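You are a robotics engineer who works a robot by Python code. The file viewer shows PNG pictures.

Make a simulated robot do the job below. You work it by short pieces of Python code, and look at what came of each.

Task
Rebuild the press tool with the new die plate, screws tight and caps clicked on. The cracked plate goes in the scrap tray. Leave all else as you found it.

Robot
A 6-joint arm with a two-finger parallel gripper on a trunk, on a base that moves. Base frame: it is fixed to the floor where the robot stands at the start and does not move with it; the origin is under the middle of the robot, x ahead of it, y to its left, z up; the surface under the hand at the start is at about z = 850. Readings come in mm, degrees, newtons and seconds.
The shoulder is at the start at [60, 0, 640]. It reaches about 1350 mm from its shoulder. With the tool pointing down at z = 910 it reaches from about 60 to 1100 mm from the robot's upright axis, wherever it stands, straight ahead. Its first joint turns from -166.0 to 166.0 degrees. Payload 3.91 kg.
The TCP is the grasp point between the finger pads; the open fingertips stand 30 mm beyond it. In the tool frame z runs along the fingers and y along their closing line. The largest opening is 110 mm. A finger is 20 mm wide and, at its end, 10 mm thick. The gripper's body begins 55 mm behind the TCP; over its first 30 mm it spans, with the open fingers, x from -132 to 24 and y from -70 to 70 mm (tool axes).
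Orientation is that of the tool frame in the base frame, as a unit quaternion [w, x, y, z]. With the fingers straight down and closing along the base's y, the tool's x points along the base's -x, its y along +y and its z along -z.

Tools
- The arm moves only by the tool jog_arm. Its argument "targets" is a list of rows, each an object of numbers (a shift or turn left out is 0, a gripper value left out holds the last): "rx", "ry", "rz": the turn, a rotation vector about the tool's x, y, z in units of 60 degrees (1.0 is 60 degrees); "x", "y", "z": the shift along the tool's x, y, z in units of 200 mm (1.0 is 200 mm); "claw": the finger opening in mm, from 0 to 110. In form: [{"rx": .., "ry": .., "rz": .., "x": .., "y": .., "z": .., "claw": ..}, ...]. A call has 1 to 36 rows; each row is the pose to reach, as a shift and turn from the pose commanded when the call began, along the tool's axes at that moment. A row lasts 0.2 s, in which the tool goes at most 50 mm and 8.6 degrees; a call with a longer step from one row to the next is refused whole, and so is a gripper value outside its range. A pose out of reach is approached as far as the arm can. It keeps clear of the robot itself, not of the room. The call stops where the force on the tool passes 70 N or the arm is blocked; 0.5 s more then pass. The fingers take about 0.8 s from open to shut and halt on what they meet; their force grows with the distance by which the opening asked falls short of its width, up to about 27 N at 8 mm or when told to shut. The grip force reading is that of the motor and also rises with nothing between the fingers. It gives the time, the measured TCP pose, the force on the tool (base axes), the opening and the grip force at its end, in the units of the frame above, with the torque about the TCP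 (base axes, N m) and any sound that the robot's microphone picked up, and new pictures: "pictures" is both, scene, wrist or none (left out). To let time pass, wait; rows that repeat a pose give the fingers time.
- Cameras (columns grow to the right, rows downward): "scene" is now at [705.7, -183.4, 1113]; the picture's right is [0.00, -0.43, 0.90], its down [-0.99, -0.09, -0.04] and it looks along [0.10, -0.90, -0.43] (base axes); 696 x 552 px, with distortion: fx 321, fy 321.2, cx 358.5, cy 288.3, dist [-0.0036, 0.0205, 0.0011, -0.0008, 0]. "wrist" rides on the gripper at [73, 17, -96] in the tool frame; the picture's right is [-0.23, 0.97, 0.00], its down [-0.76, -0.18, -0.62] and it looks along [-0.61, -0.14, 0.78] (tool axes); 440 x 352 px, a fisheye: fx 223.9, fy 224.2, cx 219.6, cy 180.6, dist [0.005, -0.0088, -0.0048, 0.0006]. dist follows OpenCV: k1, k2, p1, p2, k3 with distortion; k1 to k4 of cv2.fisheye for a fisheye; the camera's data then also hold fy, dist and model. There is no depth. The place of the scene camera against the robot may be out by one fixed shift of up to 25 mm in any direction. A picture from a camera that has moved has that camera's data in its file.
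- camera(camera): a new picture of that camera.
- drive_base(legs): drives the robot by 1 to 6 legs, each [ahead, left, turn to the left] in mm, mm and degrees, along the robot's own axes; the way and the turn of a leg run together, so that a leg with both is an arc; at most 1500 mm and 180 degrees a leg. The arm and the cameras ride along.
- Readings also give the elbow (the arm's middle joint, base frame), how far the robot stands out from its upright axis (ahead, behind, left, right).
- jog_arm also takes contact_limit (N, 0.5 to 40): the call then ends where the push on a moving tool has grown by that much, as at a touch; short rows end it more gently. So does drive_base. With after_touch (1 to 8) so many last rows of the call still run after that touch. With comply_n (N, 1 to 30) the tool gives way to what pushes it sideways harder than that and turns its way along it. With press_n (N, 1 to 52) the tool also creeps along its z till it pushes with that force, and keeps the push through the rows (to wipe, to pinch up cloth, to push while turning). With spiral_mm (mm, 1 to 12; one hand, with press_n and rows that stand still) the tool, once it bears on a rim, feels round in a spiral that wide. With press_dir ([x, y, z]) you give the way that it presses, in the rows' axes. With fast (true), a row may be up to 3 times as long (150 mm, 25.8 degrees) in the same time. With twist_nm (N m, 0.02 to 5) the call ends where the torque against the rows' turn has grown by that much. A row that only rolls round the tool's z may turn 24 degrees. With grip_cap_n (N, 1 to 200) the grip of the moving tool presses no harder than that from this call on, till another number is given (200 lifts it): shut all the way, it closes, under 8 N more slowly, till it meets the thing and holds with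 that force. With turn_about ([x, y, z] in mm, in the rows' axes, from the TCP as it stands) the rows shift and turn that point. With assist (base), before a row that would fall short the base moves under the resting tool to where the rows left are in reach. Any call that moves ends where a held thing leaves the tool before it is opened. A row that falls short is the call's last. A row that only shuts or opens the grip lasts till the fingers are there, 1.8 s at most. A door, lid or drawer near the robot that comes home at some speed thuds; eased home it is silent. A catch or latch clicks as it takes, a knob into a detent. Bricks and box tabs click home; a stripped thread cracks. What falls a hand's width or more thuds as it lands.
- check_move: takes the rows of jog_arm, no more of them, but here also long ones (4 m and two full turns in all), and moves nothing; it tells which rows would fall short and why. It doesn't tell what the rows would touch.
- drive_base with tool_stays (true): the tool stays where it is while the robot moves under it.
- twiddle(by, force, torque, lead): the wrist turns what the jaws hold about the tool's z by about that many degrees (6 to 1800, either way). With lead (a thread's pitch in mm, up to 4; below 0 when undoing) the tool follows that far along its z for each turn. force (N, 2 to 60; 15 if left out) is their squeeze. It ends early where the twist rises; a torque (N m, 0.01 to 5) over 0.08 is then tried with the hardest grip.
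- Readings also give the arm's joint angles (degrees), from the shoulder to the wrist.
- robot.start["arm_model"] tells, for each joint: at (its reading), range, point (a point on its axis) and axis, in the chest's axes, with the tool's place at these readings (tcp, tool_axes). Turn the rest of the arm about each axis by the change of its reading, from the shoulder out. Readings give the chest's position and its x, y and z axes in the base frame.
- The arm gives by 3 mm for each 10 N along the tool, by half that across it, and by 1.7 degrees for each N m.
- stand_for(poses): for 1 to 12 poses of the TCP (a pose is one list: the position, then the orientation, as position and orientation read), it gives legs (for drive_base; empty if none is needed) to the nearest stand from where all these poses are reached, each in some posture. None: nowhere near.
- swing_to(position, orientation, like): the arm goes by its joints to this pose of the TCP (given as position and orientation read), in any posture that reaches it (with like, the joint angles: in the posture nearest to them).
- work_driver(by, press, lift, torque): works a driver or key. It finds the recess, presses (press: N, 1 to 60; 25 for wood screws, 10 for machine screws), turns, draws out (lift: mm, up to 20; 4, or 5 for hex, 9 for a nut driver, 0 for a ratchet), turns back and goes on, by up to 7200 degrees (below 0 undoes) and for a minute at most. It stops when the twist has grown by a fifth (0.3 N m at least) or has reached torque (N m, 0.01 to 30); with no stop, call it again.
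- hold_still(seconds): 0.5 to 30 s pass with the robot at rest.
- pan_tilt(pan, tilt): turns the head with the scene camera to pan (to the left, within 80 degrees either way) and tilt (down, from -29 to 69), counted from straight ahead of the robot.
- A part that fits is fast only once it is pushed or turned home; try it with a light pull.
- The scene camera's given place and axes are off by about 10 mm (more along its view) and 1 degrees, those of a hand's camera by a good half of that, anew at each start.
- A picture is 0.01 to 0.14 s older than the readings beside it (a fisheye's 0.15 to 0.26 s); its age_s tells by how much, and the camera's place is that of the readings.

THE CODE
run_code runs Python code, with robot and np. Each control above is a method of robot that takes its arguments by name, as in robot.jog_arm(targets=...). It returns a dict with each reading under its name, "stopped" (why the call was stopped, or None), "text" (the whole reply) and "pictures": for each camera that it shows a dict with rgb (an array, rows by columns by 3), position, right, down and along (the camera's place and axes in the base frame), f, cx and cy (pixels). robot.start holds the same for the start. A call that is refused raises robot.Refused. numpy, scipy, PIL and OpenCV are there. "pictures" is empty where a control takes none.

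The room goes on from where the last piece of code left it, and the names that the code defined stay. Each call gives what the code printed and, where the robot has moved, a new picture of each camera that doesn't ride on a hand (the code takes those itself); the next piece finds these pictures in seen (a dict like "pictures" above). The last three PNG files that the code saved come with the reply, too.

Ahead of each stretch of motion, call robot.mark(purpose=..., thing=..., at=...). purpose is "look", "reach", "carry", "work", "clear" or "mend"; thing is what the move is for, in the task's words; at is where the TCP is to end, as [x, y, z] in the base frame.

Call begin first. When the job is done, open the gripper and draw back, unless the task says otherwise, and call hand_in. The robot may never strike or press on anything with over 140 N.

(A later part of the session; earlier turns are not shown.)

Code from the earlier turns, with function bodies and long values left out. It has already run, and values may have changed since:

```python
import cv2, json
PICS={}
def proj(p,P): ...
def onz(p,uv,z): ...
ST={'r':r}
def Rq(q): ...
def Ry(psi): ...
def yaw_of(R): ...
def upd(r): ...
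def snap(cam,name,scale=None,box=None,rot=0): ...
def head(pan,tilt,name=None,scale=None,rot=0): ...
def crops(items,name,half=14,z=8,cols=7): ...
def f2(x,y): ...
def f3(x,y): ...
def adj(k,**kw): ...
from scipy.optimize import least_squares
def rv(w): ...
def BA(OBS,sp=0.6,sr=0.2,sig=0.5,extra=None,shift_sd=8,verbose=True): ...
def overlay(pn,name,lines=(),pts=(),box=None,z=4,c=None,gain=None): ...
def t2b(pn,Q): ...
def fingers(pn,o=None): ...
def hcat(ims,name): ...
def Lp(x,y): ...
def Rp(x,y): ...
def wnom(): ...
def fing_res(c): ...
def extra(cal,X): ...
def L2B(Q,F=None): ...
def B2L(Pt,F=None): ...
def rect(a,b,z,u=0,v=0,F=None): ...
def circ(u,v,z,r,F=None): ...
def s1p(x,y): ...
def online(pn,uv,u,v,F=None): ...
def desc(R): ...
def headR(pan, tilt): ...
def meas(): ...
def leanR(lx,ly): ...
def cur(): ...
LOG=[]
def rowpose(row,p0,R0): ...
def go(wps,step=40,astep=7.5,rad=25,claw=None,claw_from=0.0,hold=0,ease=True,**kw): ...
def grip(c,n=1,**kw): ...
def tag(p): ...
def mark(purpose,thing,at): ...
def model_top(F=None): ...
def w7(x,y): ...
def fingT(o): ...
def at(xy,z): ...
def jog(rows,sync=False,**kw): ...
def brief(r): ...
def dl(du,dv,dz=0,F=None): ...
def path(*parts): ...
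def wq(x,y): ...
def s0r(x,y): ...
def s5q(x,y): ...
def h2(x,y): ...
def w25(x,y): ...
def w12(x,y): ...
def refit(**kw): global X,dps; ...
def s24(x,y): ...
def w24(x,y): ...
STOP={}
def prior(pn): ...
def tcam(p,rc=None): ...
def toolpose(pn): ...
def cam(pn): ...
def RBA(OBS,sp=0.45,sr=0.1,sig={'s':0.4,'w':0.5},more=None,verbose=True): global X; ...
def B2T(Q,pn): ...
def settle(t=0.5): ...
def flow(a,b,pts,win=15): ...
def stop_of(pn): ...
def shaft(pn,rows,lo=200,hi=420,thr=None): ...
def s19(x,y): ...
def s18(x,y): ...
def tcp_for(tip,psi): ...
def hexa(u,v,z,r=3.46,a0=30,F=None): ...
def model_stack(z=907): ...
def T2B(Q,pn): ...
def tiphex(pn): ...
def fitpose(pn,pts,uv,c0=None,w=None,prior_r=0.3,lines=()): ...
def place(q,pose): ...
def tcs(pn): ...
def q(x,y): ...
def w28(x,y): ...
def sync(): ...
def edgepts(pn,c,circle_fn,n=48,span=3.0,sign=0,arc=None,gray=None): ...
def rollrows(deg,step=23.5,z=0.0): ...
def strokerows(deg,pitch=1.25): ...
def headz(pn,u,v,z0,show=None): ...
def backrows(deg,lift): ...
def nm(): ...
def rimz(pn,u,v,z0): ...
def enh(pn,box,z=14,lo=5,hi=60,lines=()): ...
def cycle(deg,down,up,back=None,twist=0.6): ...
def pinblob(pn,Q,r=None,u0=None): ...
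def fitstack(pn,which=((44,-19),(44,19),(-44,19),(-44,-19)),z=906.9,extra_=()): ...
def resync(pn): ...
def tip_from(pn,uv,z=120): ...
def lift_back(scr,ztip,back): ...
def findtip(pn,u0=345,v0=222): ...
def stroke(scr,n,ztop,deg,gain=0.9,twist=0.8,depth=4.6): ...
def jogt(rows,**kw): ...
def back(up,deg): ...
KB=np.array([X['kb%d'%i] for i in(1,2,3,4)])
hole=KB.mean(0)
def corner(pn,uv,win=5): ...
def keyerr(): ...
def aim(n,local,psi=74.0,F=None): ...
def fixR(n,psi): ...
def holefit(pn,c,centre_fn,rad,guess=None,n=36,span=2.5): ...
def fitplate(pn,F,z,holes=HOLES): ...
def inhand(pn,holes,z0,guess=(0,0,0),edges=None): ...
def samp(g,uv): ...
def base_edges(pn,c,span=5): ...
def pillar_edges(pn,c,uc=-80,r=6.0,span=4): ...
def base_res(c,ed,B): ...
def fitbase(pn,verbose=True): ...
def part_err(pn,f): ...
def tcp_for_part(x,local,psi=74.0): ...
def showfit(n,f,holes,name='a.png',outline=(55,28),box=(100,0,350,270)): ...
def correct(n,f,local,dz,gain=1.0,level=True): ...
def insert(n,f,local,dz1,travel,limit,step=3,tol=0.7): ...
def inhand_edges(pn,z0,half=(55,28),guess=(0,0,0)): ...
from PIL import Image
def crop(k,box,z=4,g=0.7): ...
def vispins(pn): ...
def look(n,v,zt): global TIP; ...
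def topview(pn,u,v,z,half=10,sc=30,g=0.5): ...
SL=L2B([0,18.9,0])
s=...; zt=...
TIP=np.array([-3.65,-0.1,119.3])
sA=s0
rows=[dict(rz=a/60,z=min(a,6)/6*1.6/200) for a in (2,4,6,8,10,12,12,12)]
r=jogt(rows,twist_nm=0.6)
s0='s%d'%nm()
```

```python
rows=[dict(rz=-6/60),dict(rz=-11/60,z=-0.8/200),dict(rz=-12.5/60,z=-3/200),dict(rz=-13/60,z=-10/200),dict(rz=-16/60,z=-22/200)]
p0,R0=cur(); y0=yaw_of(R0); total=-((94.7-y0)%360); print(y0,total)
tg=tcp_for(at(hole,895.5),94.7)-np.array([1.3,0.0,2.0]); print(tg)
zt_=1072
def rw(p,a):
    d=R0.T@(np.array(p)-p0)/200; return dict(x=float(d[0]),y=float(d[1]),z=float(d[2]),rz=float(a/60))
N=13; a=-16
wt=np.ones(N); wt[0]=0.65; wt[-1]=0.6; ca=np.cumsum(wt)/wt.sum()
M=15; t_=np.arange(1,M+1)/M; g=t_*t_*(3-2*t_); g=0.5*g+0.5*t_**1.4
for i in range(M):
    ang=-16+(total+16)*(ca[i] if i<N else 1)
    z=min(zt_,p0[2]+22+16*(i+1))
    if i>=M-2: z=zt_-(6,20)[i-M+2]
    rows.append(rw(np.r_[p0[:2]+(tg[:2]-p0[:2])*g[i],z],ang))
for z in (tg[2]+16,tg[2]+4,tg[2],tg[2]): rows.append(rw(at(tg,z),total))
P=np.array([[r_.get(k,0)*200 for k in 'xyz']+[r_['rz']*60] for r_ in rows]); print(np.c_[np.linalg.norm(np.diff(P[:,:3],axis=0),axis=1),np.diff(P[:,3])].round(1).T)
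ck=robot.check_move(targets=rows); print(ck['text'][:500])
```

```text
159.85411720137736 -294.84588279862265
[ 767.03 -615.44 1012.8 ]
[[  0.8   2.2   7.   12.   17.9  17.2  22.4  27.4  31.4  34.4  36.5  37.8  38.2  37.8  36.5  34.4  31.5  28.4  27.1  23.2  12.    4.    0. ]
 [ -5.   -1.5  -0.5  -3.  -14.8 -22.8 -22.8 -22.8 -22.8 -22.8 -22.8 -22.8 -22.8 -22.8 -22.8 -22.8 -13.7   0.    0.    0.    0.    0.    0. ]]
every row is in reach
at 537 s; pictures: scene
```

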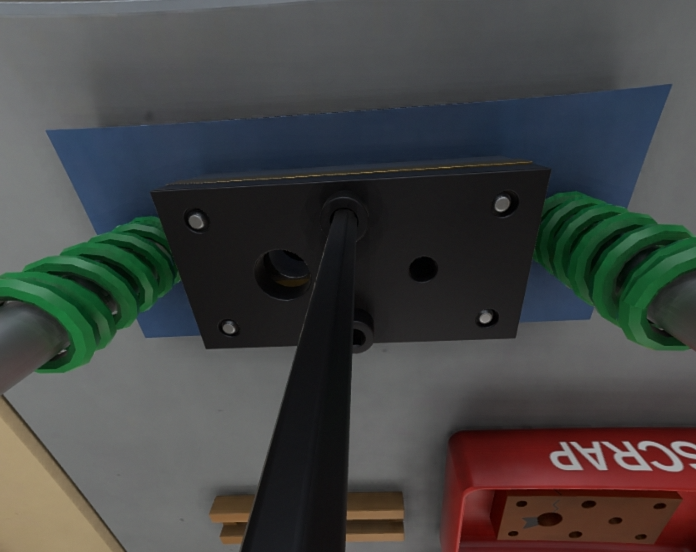

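```python
mark('carry','hex key back to its block',at(tg,972.6))
r=jog(rows,fast=True)
print(r['joint angles'])
s='s%d'%nm(); snap('scene',s)
uv=corner(s,corner(s,proj(cam(s),KB),9),4); fitpose(s,KB,uv,prior_r=0.15)
overlay(s,'a.png',[circ(0,0,0,1)*0+hole] and [hole+np.c_[4.5*np.cos(np.linspace(0,6.3,40)),4.5*np.sin(np.linspace(0,6.3,40)),np.zeros(40)]],pts=[T2B(TIP,s),T2B(TIP-[3,0,0],s)],box=(290,170,410,270),z=7,gain=0.55)
print(T2B(TIP,s)-hole, findtip(s), desc(toolpose(s)[1]))
```

```text
t 542.0 pos [766.3, -618.0, 1015.7] yaw 94.1 lean [ 0.1 -0.4] F [0.5, -0.6, -0.7] T [0.01, 0.01, 0.01] open 15.4 grip 27.0 stop None {}
   meas-cmd [-0.73 -2.56  2.9 ] cmd local [-174.12 -390.46 1012.8 ]
[41.2, 37.9, 0.0, 41.3, -0.3, 100.0, -135.4]
fit [ 2.92 -1.18 -1.46  0.58  0.95  0.25] res [ 2.1  1.5 -1.2  0.5 -0.8  1.7 -0.4 -4.5]
[-0.81 -3.59  6.74] (np.float32(12.410106), np.float64(354.0), np.float64(211.25)) yaw 94.37 lean [-0.83  0.07]
at 542 s; pictures: scene, a.png
```

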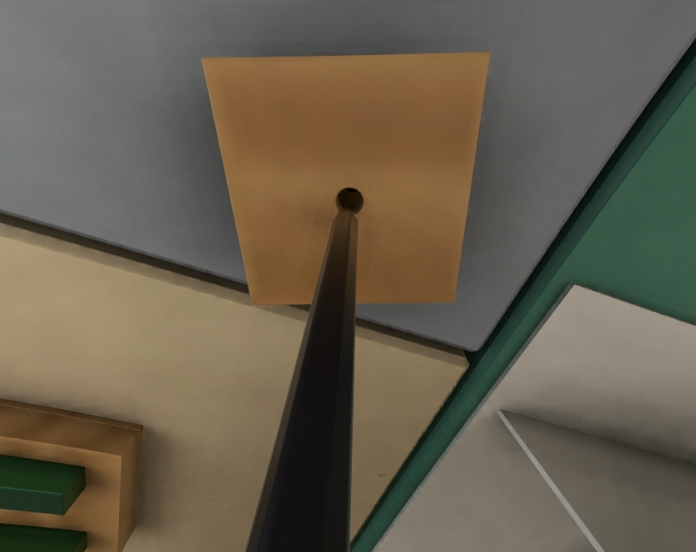

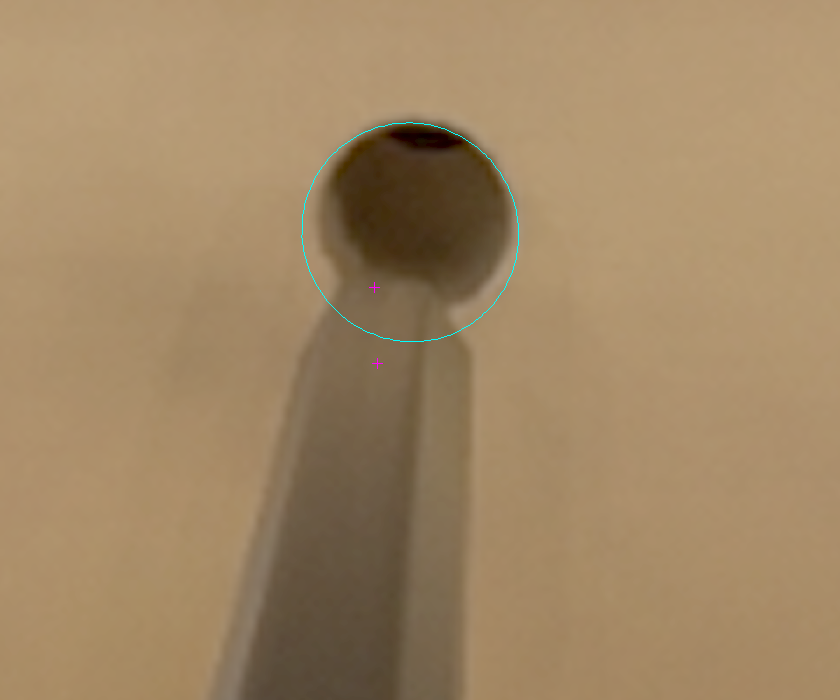

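```python
def blockfit(pn):
    """block's four top edges, by the wood's colour"""
    a=PICS[pn]['rgb'].astype(np.float32); m=a[...,0]-a[...,2]-0.9*np.abs((a[...,0]-a[...,1])*0+0)
    w=cv2.GaussianBlur((a[...,0]-a[...,1])/(a[...,0]+a[...,1]+1),(0,0),0.7)
    STOP.pop(stop_of(pn),None); uv0=proj(cam(pn),KB); uv=corner(pn,corner(pn,uv0,9),4)
    d=uv-uv0; d0=np.median(d,0); ok=np.linalg.norm(d-d0,axis=1)<3.0
    print(uv.round(1),ok); fitpose(pn,KB[ok],uv[ok],prior_r=0.12)
blockfit(s)
TIP=tip_from(s,(345,209.6),119.3); print(TIP, T2B(TIP,s)-hole, desc(toolpose(s)[1]))
print(onz(cam(s),[(349.3,201.1)],888.2)-hole)
sh_=shaft(s,[470,540],lo=200,hi=400); print(sh_, sh_[:,1]-sh_[:,0])
```

```text
[[489.2  52.4]
 [200.7  57.7]
 [249.4 305.7]
 [456.2 311.5]] [ True  True  True False]
fit [ 0.76 -0.51 -0.11  0.13  0.02  0.04] res [ 0.1  0.4 -0.7 -0.1  0.8 -0.4]
[ -4.07  -0.52 119.3 ] [-0.65 -3.4   8.06] yaw 94.16 lean [ 0.1  -0.37]
[[ 0.04  0.1  -0.01]]
[[267.28 350.89 470.  ]
 [255.75 346.58 540.  ]] [83.61 90.83]
at 542 s; pictures: none, as the robot has not moved
```

```python
e=T2B(TIP,s)-hole
go([(cur()[0]+[-e[0],-e[1]-0.0,-5.0],None)],step=3,ease=False,hold=2)
s='s%d'%nm(); snap('scene',s); blockfit(s); e=T2B(TIP,s)-hole; print(e)
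if np.hypot(*e[:2])<0.9:
    p1=cur()[0]+[-0.6*e[0],-0.6*e[1],-2]
    r=go([(p1,None),(at(p1,969),None)],step=6,rad=0,ease=False,contact_limit=5)
    s='s%d'%nm(); snap('scene',s)
n='w%d'%nm(); snap('wrist',n,1.5)
```

```text
t 543.1 pos [767.5, -616.0, 1011.4] yaw 94.1 lean [ 0.1 -0.4] F [0.0, -0.3, -0.4] T [-0.01, 0.02, 0.02] open 15.4 grip 26.4 stop None {'mean force': [-0.04, -0.18, -0.82]}
   meas-cmd [-0.18 -3.97  3.6 ] cmd local [-170.67 -390.15 1007.8 ]
[[490.7  64.1]
 [188.8  69.2]
 [245.5 319.6]
 [453.4 317.4]] [ True  True  True  True]
fit [ 0.38  1.06 -0.58 -0.17  0.04  0.03] res [-0.4  0.2  0.4 -0.1 -1.   0.1  1.1 -0.3]
[ 0.17 -0.49  3.27]
t 545.4 pos [765.5, -615.1, 975.5] yaw 94.1 lean [ 0.1 -0.4] F [0.0, -0.1, 0.2] T [-0.02, -0.01, 0.02] open 15.4 grip 27.0 stop stopped in row 7: the force on the tool changed by as much as was asked; the commanded pose now lies on the row's line, as far along as the tool got {}
   meas-cmd [-2.08 -3.36  0.  ] cmd local [-170.42 -389.97  975.5 ]
at 545 s; pictures: scene, w139.png
```

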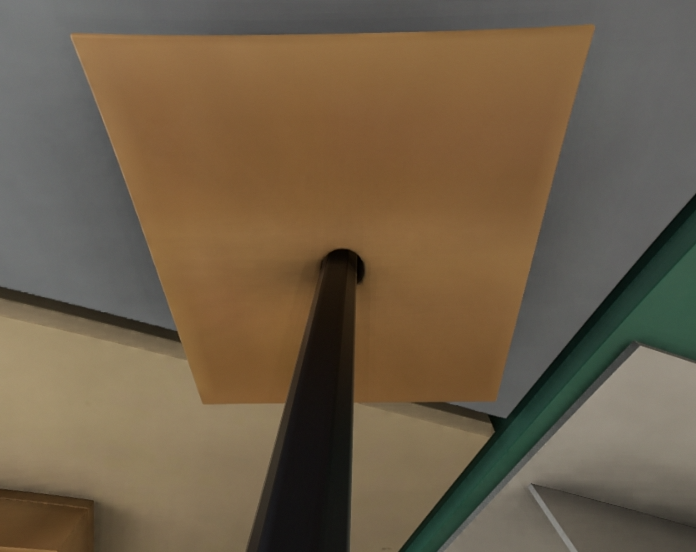

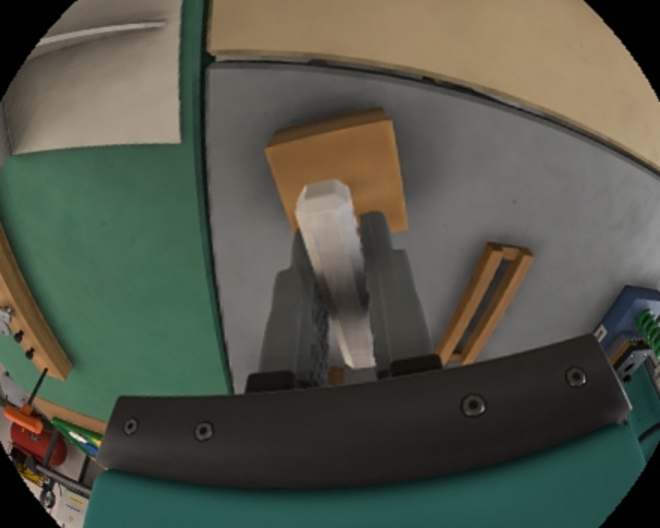

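```python
for k in ['w16','w17','w18','s18','w19','s19','w20','s20','w21','w22']:
    print(k,toolpose(k)[0].round(1),B2L(toolpose(k)[0]).round(1),desc(toolpose(k)[1]),PICS[k].get('open'),PICS[k]['tcp'])
Image.fromarray(np.vstack([np.hstack([PICS[k]['rgb'] for k in ('w17','w18','w19')]),np.hstack([PICS[k]['rgb'] for k in ('w20','w21','w22')])])).save('a.png')
Image.fromarray(cv2.resize(np.hstack([PICS[k]['rgb'] for k in ('s18','s19','s20')]),None,fx=0.7,fy=0.7,interpolation=cv2.INTER_AREA)).save('b.png')
```

```text
w16 [ 440.8 -340.  1000.3] [   0.7   -0.9 1000.3] yaw 73.90 lean [0. 0.] 76.2 [ 440.8 -340.  1000.3]
w17 [ 438.8 -340.   961.2] [  0.2   1.  961.2] yaw 73.90 lean [-0.07  0.09] 55.7 [ 438.8 -340.   961.2]
w18 [ 439.2 -339.3  973.2] [  1.    0.8 973.2] yaw 73.90 lean [-0.05  0.25] 55.7 [ 439.2 -339.3  973.2]
s18 [ 439.5 -339.3  973.1] [  1.    0.5 973.1] yaw 73.87 lean [-0.06  0.16] 55.7 [ 439.2 -339.3  973.2]
w19 [ 438.9 -339.3 1041. ] [   0.8    1.  1041. ] yaw 73.88 lean [-0.11  0.26] 55.7 [ 439.2 -339.3 1041.3]
s19 [ 439.4 -339.8 1041.6] [   0.6    0.4 1041.6] yaw 73.93 lean [-0.05  0.17] 55.7 [ 439.2 -339.3 1041.3]
w20 [ 849.9 -327.9  941.6] [ 125.1 -390.9  941.6] yaw 73.90 lean [0.25 0.05] 55.7 [ 849.9 -327.9  941.6]
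s20 [ 849.9 -327.9  941.6] [ 125.1 -390.9  941.6] yaw 73.85 lean [0.22 0.02] 55.7 [ 849.9 -327.9  941.6]
w21 [ 849.8 -328.2  917.8] [ 124.8 -390.9  917.8] yaw 73.90 lean [ 0.16 -0.02] 55.7 [ 849.8 -328.2  917.8]
w22 [ 849.8 -328.7  917.4] [ 124.3 -391.   917.4] yaw 73.74 lean [ 0.16 -0.02] 76.0 [ 849.8 -328.7  917.4]
at 545 s; pictures: a.png, b.png
```

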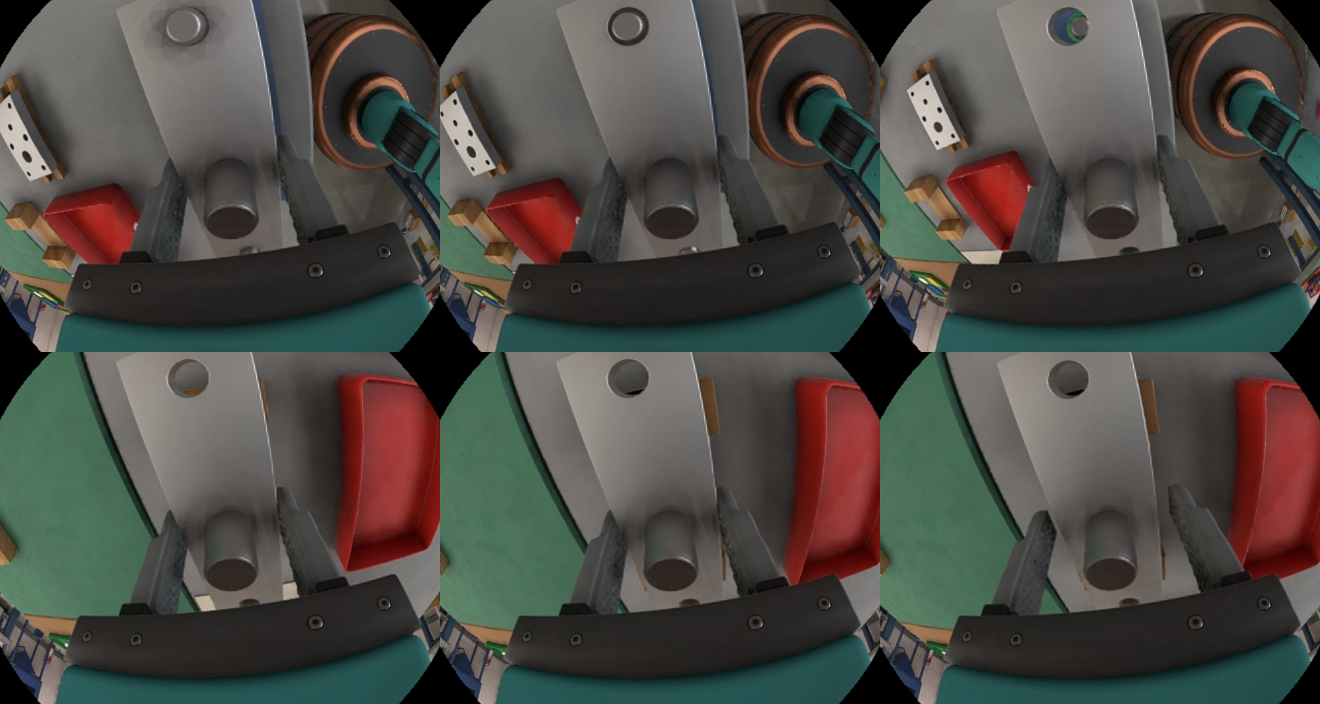

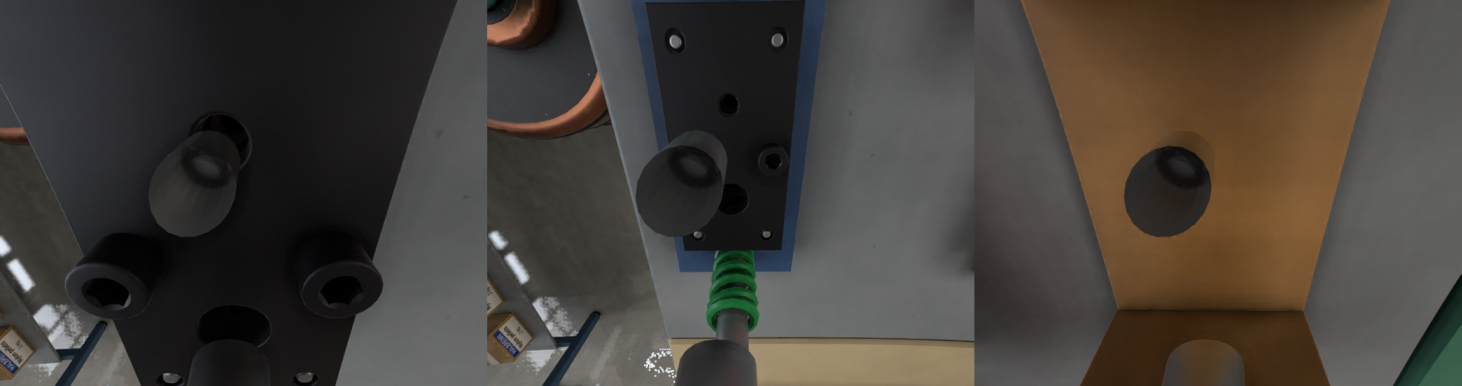

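```python
print(onz(cam('s107'),[(533,269),(478,378),(690,327),(690,440)],862).round(0))
print(onz(cam('s104'),[(357,372),(312,440)],862).round(0), cam('s104')['position'])
for k,(cmd,pm,Rm) in enumerate(LOG[:60]):
    if pm[0]>700: print(k,pm)
blockfit(s); print(toolpose(s)[0])
ov=overlay('s107','a.png',z=1)
```

```text
[[ 867. -649.  862.]
 [ 857. -728.  862.]
 [ 968. -678.  862.]
 [1019. -772.  862.]]
[[1022. -679.  862.]
 [ 837. -623.  862.]] [ 605.7  -308.75 1005.91]
19 [ 849.9 -327.9  941.6]
20 [ 849.8 -328.2  917.8]
21 [ 849.8 -328.7  917.4]
22 [ 769.3 -609.4 1052. ]
23 [ 768.2 -611.9  973.8]
24 [ 768.9 -611.7  974.7]
25 [ 766.1 -612.7 1013.4]
[[595.3  25.8]
 [ 84.2  34. ]
 [202.4 403.7]
 [502.9 401. ]] [False False  True  True]
fit [ 0.62 -0.91 -0.77 -0.    0.05  0.05] res [ 0.   0.1 -0.  -0.1]
[ 766.12 -616.01  974.73]
at 545 s; pictures: a.png
```

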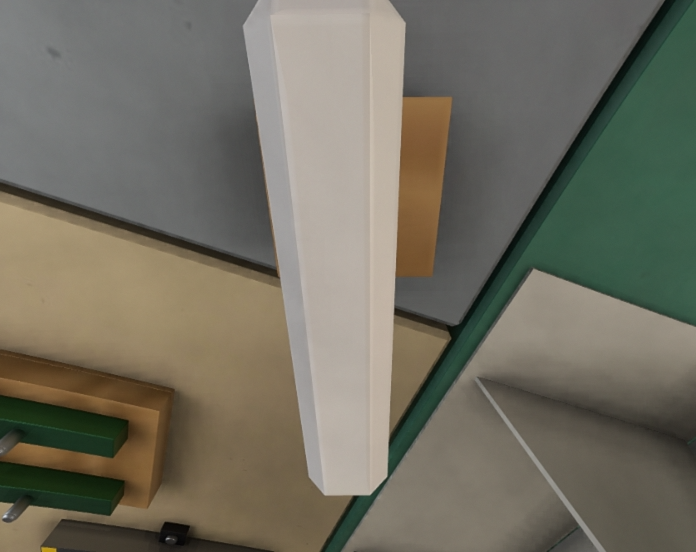

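```python
p0=cur()[0]; off=meas()[0]-p0
mark('clear','hex key',at(p0,1025))
grip(44,1)
n='w%d'%nm(); snap('wrist',n)
Rn=fixR(s,73.8)
tg=np.array([849.8,-328.5,917.4])-off*[1,1,0]
mark('reach','top plate',tg)
go([(at(p0,1035),None),(at(tg,1020),Rn),(at(tg,948),None)],step=40,rad=28,claw=76,claw_from=0.35,hold=3)
n='w%d'%nm(); snap('wrist',n,2)
s='s%d'%nm(); snap('scene',s)
```

```text
t 546.0 pos [765.5, -615.2, 975.6] yaw 94.1 lean [ 0.1 -0.4] F [0.8, 0.5, -0.9] T [0.0, 0.02, 0.0] open 44.4 grip 0.0 stop None {'mean force': [-0.19, -0.1, 0.16]}
   meas-cmd [-2.08 -3.46  0.1 ] cmd local [-170.42 -389.97  975.5 ]
t 549.3 pos [856.3, -329.6, 947.9] yaw 73.9 lean [-0.16  0.02] F [-0.7, -0.2, 0.4] T [0.01, -0.01, -0.01] open 76.3 grip 0.2 stop None {'mean force': [0.36, -0.19, -0.44]}
   meas-cmd [ 4.42 -4.46 -0.1 ] cmd local [ 128.32 -392.01  948.  ]
at 549 s; pictures: scene, w141.png
```

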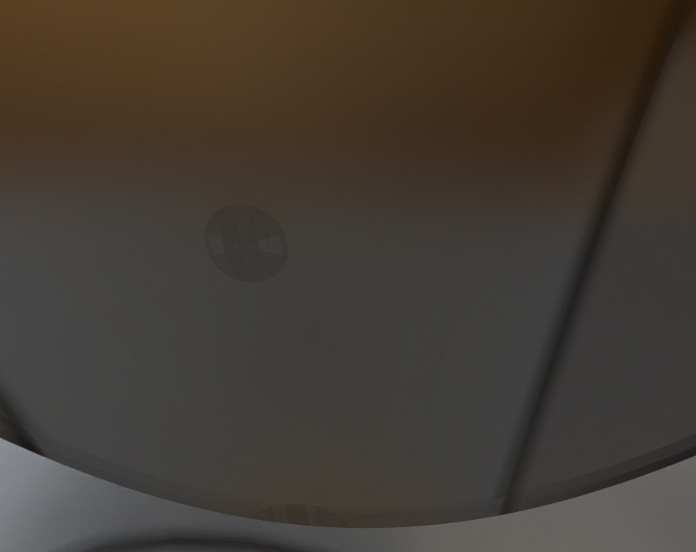

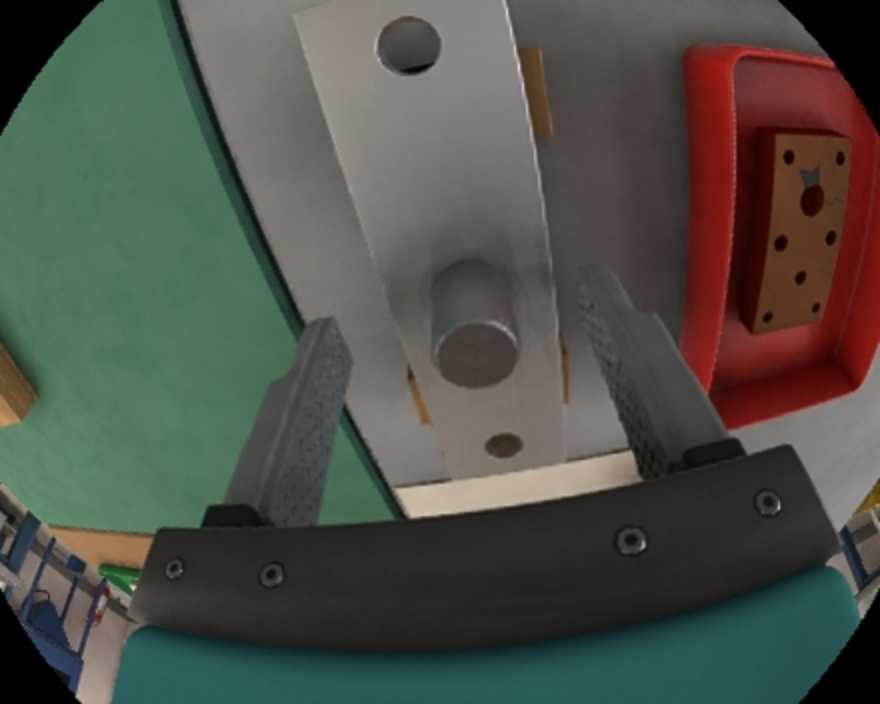

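```python
def mkpart(x):
    R=rv([x[4],x[5],x[3]]); return lambda u,v,w=0:np.c_[-np.atleast_1d(u),np.atleast_1d(v),np.zeros(len(np.atleast_1d(u)))+w]@R.T+[x[0],x[1],x[2]]
def topfit(pn,x0,RH=8.9,show=None,zs=1.5):
    c=tcam(pn); g=cv2.GaussianBlur(PICS[pn]['rgb'].astype(np.float32),(0,0),0.5); S=[]
    for u in np.arange(-97,-20,3.):
        for sg in(1,-1): S.append((u,sg*28,0,1,0,0))
    for t in np.linspace(0,2*np.pi,30,endpoint=False): S.append((-80+RH*np.cos(t),RH*np.sin(t),0,-np.sin(t),np.cos(t),1))
    for t in np.linspace(0,2*np.pi,16,endpoint=False): S.append((80+RH*np.cos(t),RH*np.sin(t),0,-np.sin(t),np.cos(t),2))
    for v in np.arange(-26,-8,2.): S.append((-100,v,0,0,1,3))
    S=np.array(S); x=np.r_[x0,0,0.0]
    for span in(5,3,1.5):
        f0=mkpart(x); uv=proj(c,f0(S[:,0],S[:,1],S[:,2])); tn=proj(c,f0(S[:,0]+0.1*S[:,3],S[:,1]+0.1*S[:,4],S[:,2]))-uv; nr=np.c_[tn[:,1],-tn[:,0]]; nr/=np.linalg.norm(nr,axis=1)[:,None]
        s_=np.arange(-span-.6,span+.61,0.1); Q=uv[:,None]+s_[None,:,None]*nr[:,None]; V=np.stack([samp(g[...,i].copy(),Q) for i in range(3)],-1)
        D=np.linalg.norm(V[:,12:]-V[:,:-12],axis=-1); k=D.argmax(1); E=uv+s_[k+6][:,None]*nr
        w=(D.max(1)>9)*(uv[:,1]>3)*(uv[:,1]<(250 if span>0 else 0))*1.0
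        so=least_squares(lambda x:np.r_[w*((proj(c,mkpart(x)(S[:,0],S[:,1],S[:,2]))-E)*nr).sum(1)/0.3,x[4]/0.2,x[5]/0.3,(x[2]-x0[2])/zs],x,loss='cauchy'); x=so.x
    r_=so.fun[:-3]*.3
    print(pn,'plate in tool',x.round(2),'res',[round(float(np.median(np.abs(r_[(S[:,5]==j)&(w>0)]))),2) if ((S[:,5]==j)&(w>0)).any() else None for j in range(4)])
    f=mkpart(x)
    if show:
        tt=np.linspace(0,2*np.pi,40)
        overlay(pn,show,[f(np.array([-100,100,100,-100,-100.]),np.array([-28,-28,28,28,-28.])),f(-80+RH*np.cos(tt),RH*np.sin(tt)),f(80+RH*np.cos(tt),RH*np.sin(tt)),f(12*np.cos(tt),12*np.sin(tt),-34)],c=c,box=(100,0,330,270),z=3.5)
    return x,f
x18,f18=topfit('w18',[0,0,12.2,0],show='a.png'); x21,_=topfit('w21',[0,0,12.2,0]); x22,_=topfit('w22',[0,0,12.2,0])
xh,fh=topfit(n,[0,5,42.7,0],show='b.png')
for k,f_ in (('w22',mkpart(x22)),(n,fh)): print(k,T2B(f_(0.,0.),k))
```

```text
w18 plate in tool [ 0.65 -0.27 10.95 -0.08  0.03 -0.05] res [0.1, 0.54, 0.2, 0.26]
w21 plate in tool [ 0.58 -0.16 10.98 -0.16 -0.02 -0.03] res [0.12, 0.66, 0.12, 0.2]
w22 plate in tool [ 0.18 -0.4  11.87 -0.1   0.03 -0.03] res [0.11, 0.71, 0.2, 0.41]
w141 plate in tool [ 1.41  4.7  40.95 -0.05 -0.01  0.06] res [0.15, 0.69, 0.52, 0.3]
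w22 [[ 850.17 -328.99  905.53]]
w141 [[ 851.27 -329.64  906.96]]
at 549 s; pictures: a.png, b.png
```

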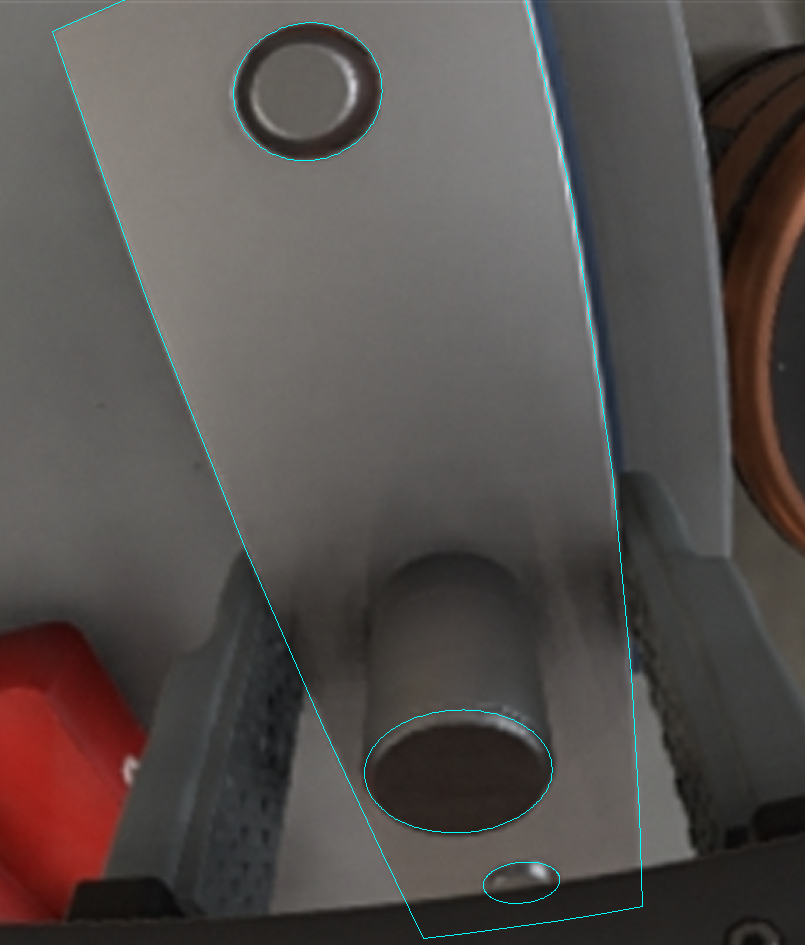

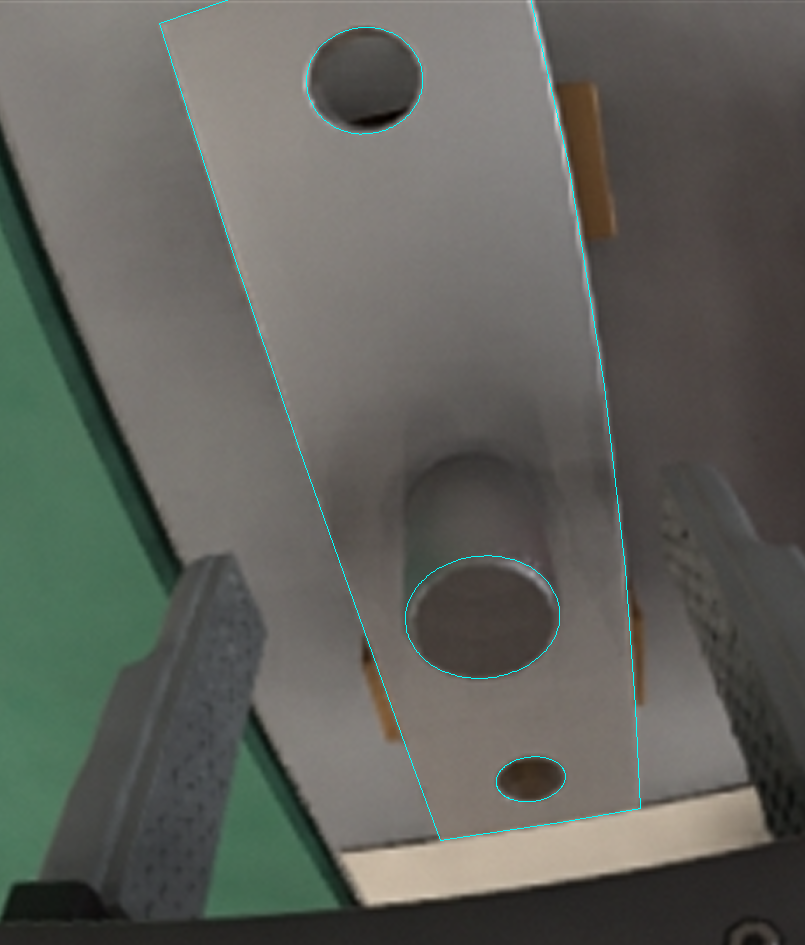

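```python
ST['cmd']=(meas()[0].copy(),Ry(73.9))
d=np.array([1.0,4.9,29.8])
rows=[dict(x=d[0]*g/200,y=d[1]*g/200,z=d[2]*h/200,claw=c) for g,h,c in ((0.7,0.2,76),(1,0.55,76),(1,0.87,72),(1,1,68),(1,1,62))]
rows+=[dict(rows[-1],claw=0) for _ in range(3)]
r=jog(rows)
n='w%d'%nm(); snap('wrist',n); xt,ft=topfit(n,[0.4,-0.2,11.2,0],show='a.png')
```

```text
t 551.8 pos [849.3, -328.3, 918.8] yaw 73.5 lean [0.09 0.07] F [-0.9, 2.1, 2.0] T [-0.01, -0.07, 0.0] open 55.8 grip 27.1 stop None {'mean force': [0.23, 1.32, 1.33]}
   meas-cmd [-2.01  0.9   0.7 ] cmd local [ 124.26 -392.58  918.1 ]
w143 plate in tool [ 0.54 -0.23 11.69 -0.37 -0.03 -0.04] res [0.08, 0.8, 0.18, 0.3]
at 552 s; pictures: scene, a.png
```

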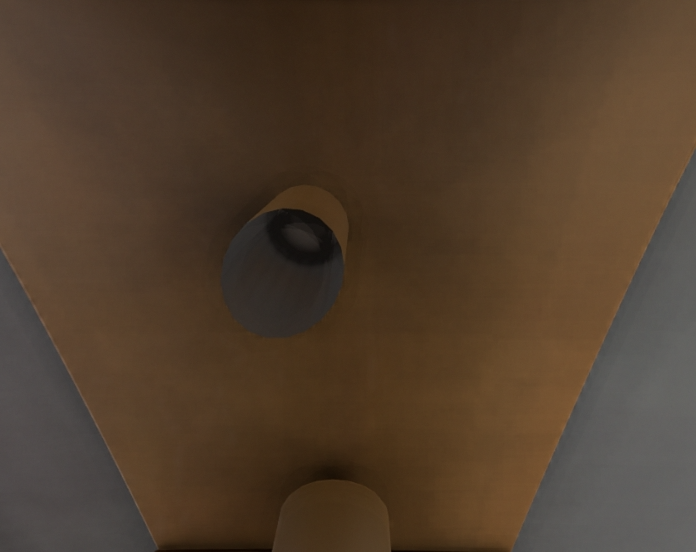

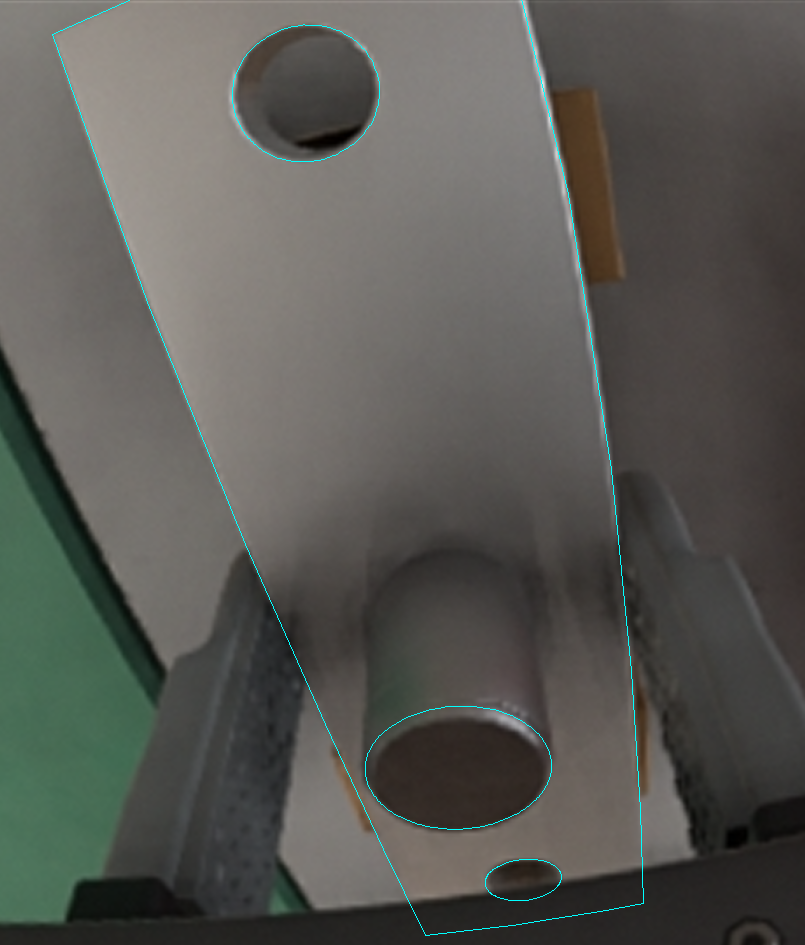

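```python
p0=cur()[0]
tg=np.array([439.3,-339.6,1016])-np.array([0.5,0,0])
mark('carry','top plate',at(tg,961))
go([(at(p0,1035),None),(at(tg,1040),74.1),(tg,None)],step=38,rad=45,hold=3)
n='w%d'%nm(); snap('wrist',n); xt,ft=topfit(n,[0.5,-0.2,11.7,0])
s='s%d'%nm(); snap('scene',s); STOP.pop(stop_of(s),None)
print(proj(cam(s),L2B([[a,b,906.9] for a in(44,-44) for b in (19,-19)])))
overlay(s,'a.png',[rect(55,28,906.7),rect(105,45,873.2),circ(0,18.9,914.7,6.5),circ(0,-19.2,914.7,6.5)],pts=[L2B([a,b,906.9]) for a in(44,-44) for b in (19,-19)],z=1.6,gain=0.6)
```

```text
t 555.7 pos [437.7, -336.9, 1015.7] yaw 73.5 lean [-0.05  0.25] F [0.0, 0.1, -7.4] T [-0.01, 0.0, 0.0] open 55.8 grip 27.3 stop None {'mean force': [-0.07, -0.14, -7.15]}
   meas-cmd [-1.1  2.7 -0.3] cmd local [   0.56    1.09 1016.  ]
w144 plate in tool [ 0.52 -0.31 11.69 -0.31 -0.02 -0.  ] res [0.09, 0.82, 0.12, 0.43]
[[250.51  51.91]
 [446.85  47.16]
 [298.73 388.4 ]
 [417.24 387.21]]
at 556 s; pictures: scene, a.png
```

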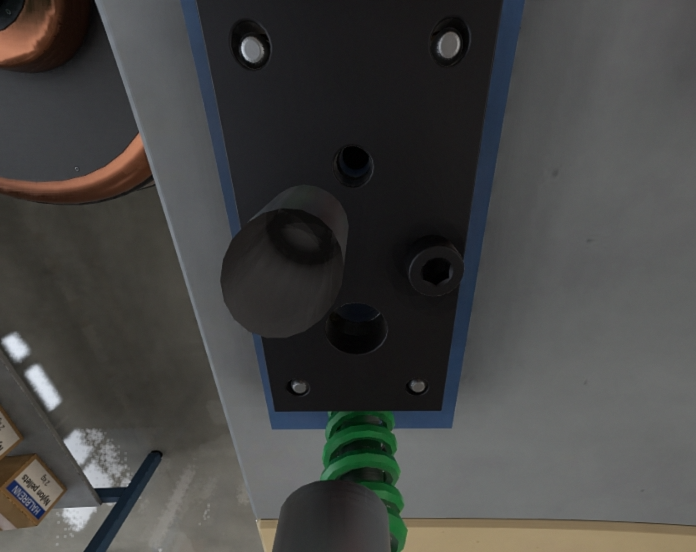

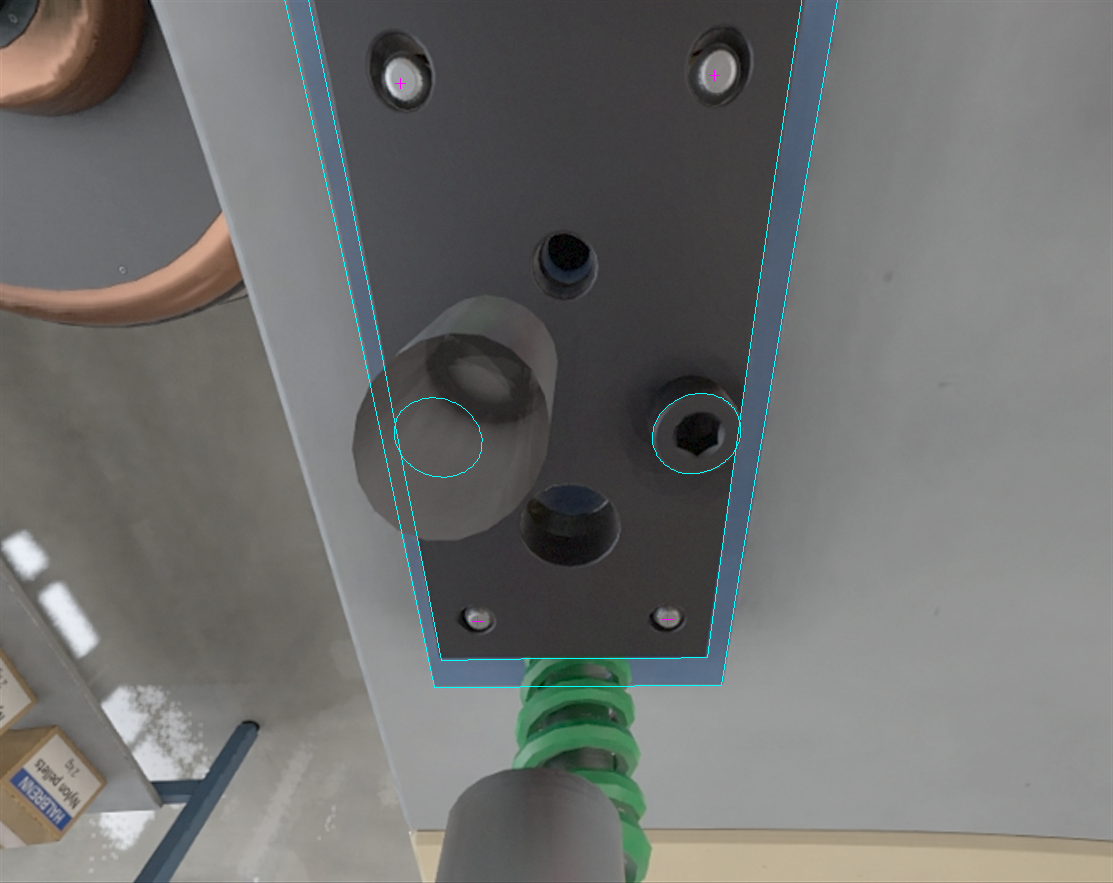

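```python
fitstack(s); print(B2L(toolpose(s)[0]),desc(toolpose(s)[1]))
def holes_err(pn,f): return B2L(T2B(f(np.array([-80.,80]),np.zeros(2),15),pn))
print('now',holes_err(s,ft))
sv={k:STOP.get(stop_of(k)) for k in('s19','s18')}
fitstack('s19'); print('orig s19',holes_err('s19',f18)); print('orig s18',holes_err('s18',f18))
ims=[]
for k in ('s19',s):
    a=topview(k,0,-19.1,914.7,half=10,sc=25).copy(); c_=a.shape[0]//2
    cv2.circle(a,(c_,c_),int(6.5*25),(0,255,255),1); cv2.drawMarker(a,(c_,c_),(255,0,255),0,12); ims.append(a)
Image.fromarray(np.hstack(ims)).save('a.png')
tt=np.linspace(0,2*np.pi,40)
overlay(n,'b.png',[circ(-80,0,964,6),circ(80,0,964,6),T2B(ft(-80+8.9*np.cos(tt),8.9*np.sin(tt)),n),T2B(ft(-80+8.9*np.cos(tt),8.9*np.sin(tt),15),n)],box=(150,0,230,60),z=10)
```

```text
fit [-0.14 -0.21  0.2  -0.08  0.06  0.12] res [-0.2  0.1  0.1 -0.2  0.2  0.1 -0.   0.1]
[   2.61    2.97 1015.9 ] yaw 73.65 lean [-0.09  0.1 ]
now [[-77.88   2.78 989.1 ]
 [ 82.12   2.65 989.32]]
fit [ 0.36 -0.51  0.05 -0.05  0.02  0.07] res [-0.2 -0.   0.1 -0.2  0.4  0.2 -0.3  0.1]
orig s19 [[ -80.02   -0.02 1015.18]
 [  79.98    0.17 1015.62]]
orig s18 [[-79.56   0.33 946.89]
 [ 80.44   0.21 947.4 ]]
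at 556 s; pictures: a.png, b.png
```

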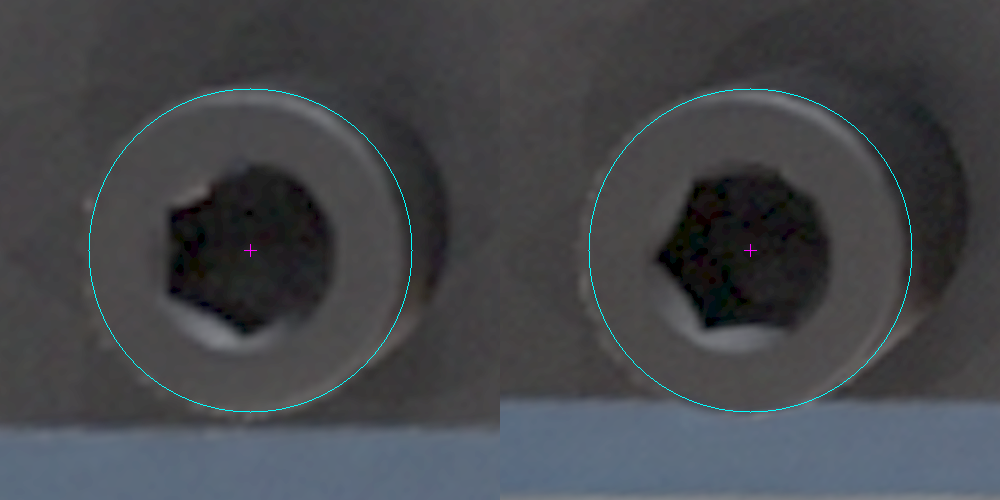

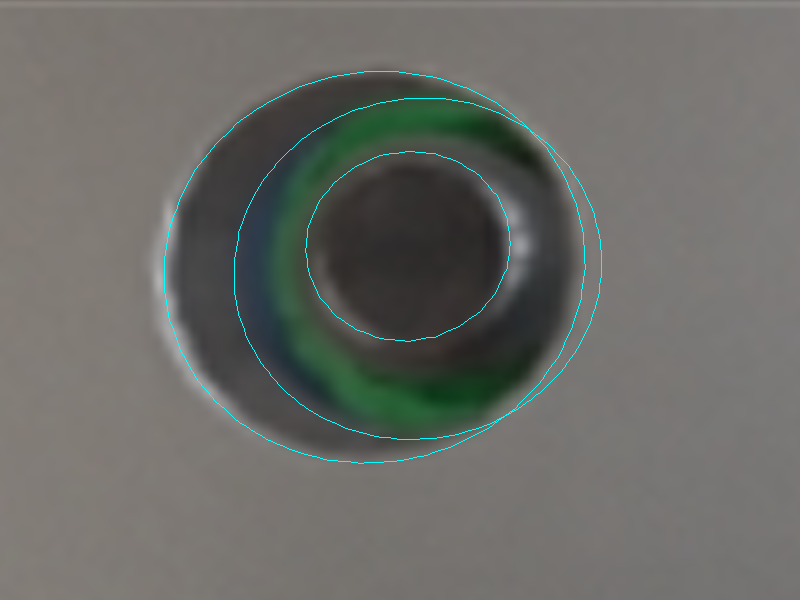

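```python
p1=cur()[0]+dl(-2.1,-2.6,0)
go([(at(p1,1006),None),(at(p1,994),None)],step=9,rad=0,ease=False,hold=3)
n='w%d'%nm(); snap('wrist',n); s='s%d'%nm(); snap('scene',s)
fitstack(s,((-44,19),(-44,-19))); print(holes_err(s,ft))
ia=overlay(n,None,[circ(-80,0,964,6),T2B(ft(-80+8.9*np.cos(tt),8.9*np.sin(tt)),n)],box=(150,0,230,60),z=8)
ib=overlay('w18',None,[circ(-80,0,964,6)],box=(150,0,230,60),z=8)
Image.fromarray(np.hstack([np.array(ia),np.array(ib)])).save('b.png')
overlay(s,'a.png',[rect(55,28,906.7),rect(105,45,873.2),circ(0,18.9,914.7,6.5),circ(0,-19.2,914.7,6.5),circ(18,0,906.7,4)],pts=[L2B([a,b,906.9]) for a in(44,-44) for b in (19,-19)],z=1.4,gain=0.6)
```

```text
t 557.0 pos [439.4, -339.5, 992.3] yaw 73.5 lean [-0.05  0.25] F [0.0, -0.4, -7.2] T [0.0, 0.0, -0.02] open 55.8 grip 27.1 stop None {'mean force': [0.05, -0.14, -6.91]}
   meas-cmd [-1.32  2.84 -1.7 ] cmd local [ -1.54  -1.51 994.  ]
fit [-0.34 -0.91  1.34  0.01  0.06  0.05] res [ 0.   0.1 -0.  -0.1]
[[-80.59   0.56 966.71]
 [ 79.41   0.19 967.18]]
at 557 s; pictures: scene, b.png, a.png
```

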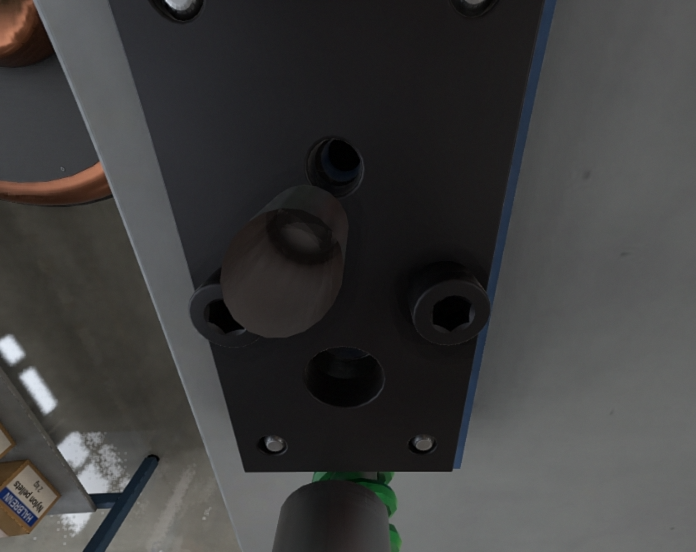

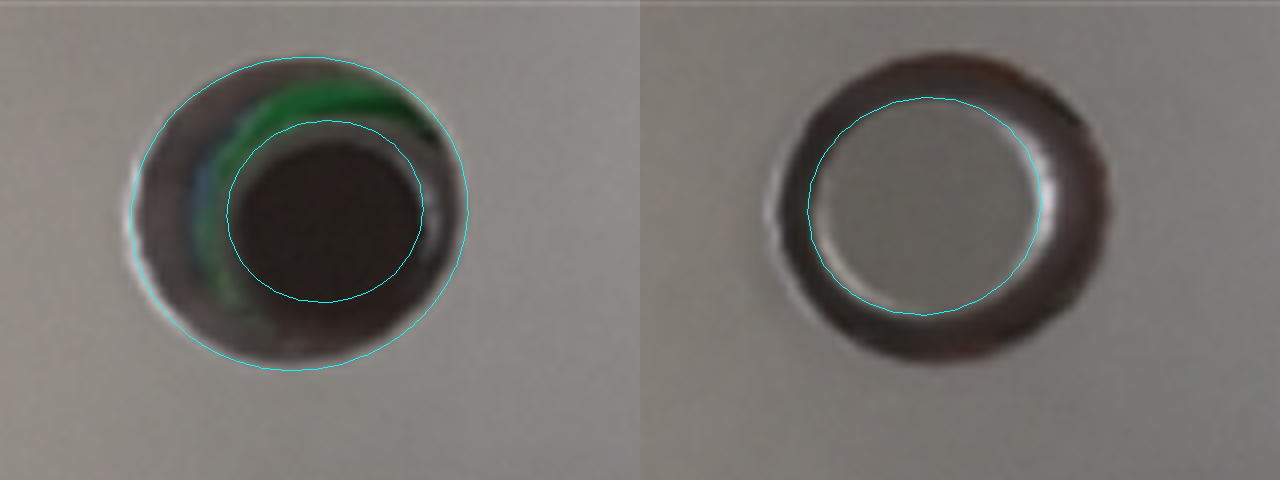

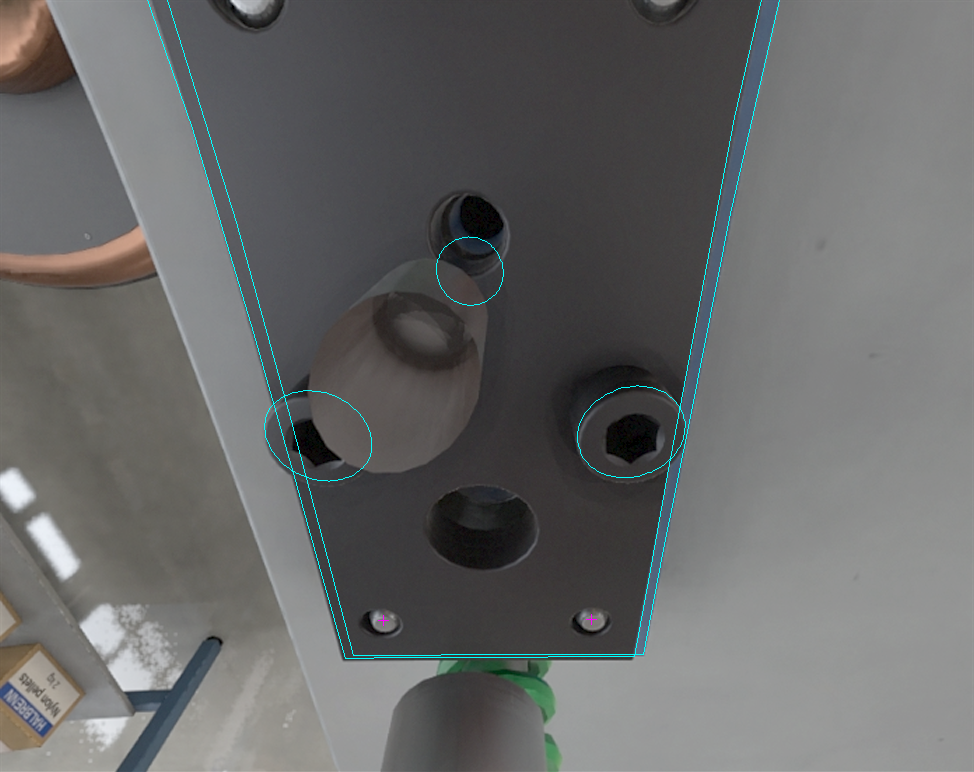

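```python
p1=cur()[0]+dl(1.0,-0.3,-2.0)
r=go([(p1,None),(at(p1,959),None)],step=5,rad=0,ease=False,contact_limit=7)
n='w%d'%nm(); snap('wrist',n,2); s='s%d'%nm(); snap('scene',s); xt2,_=topfit(n,[0.5,-0.2,11.7,0])
```

```text
t 559.0 pos [439.0, -338.7, 960.6] yaw 73.7 lean [-0.07  0.09] F [2.0, 1.1, -1.4] T [0.03, -0.06, -0.05] open 55.8 grip 26.5 stop None {}
   meas-cmd [-2.28  2.76  1.6 ] cmd local [ -0.54  -1.81 959.  ]
w148 plate in tool [ 0.78 -0.3  11.7  -0.26 -0.06  0.02] res [0.1, 0.37, 0.19, 0.75]
at 559 s; pictures: scene, w148.png
```

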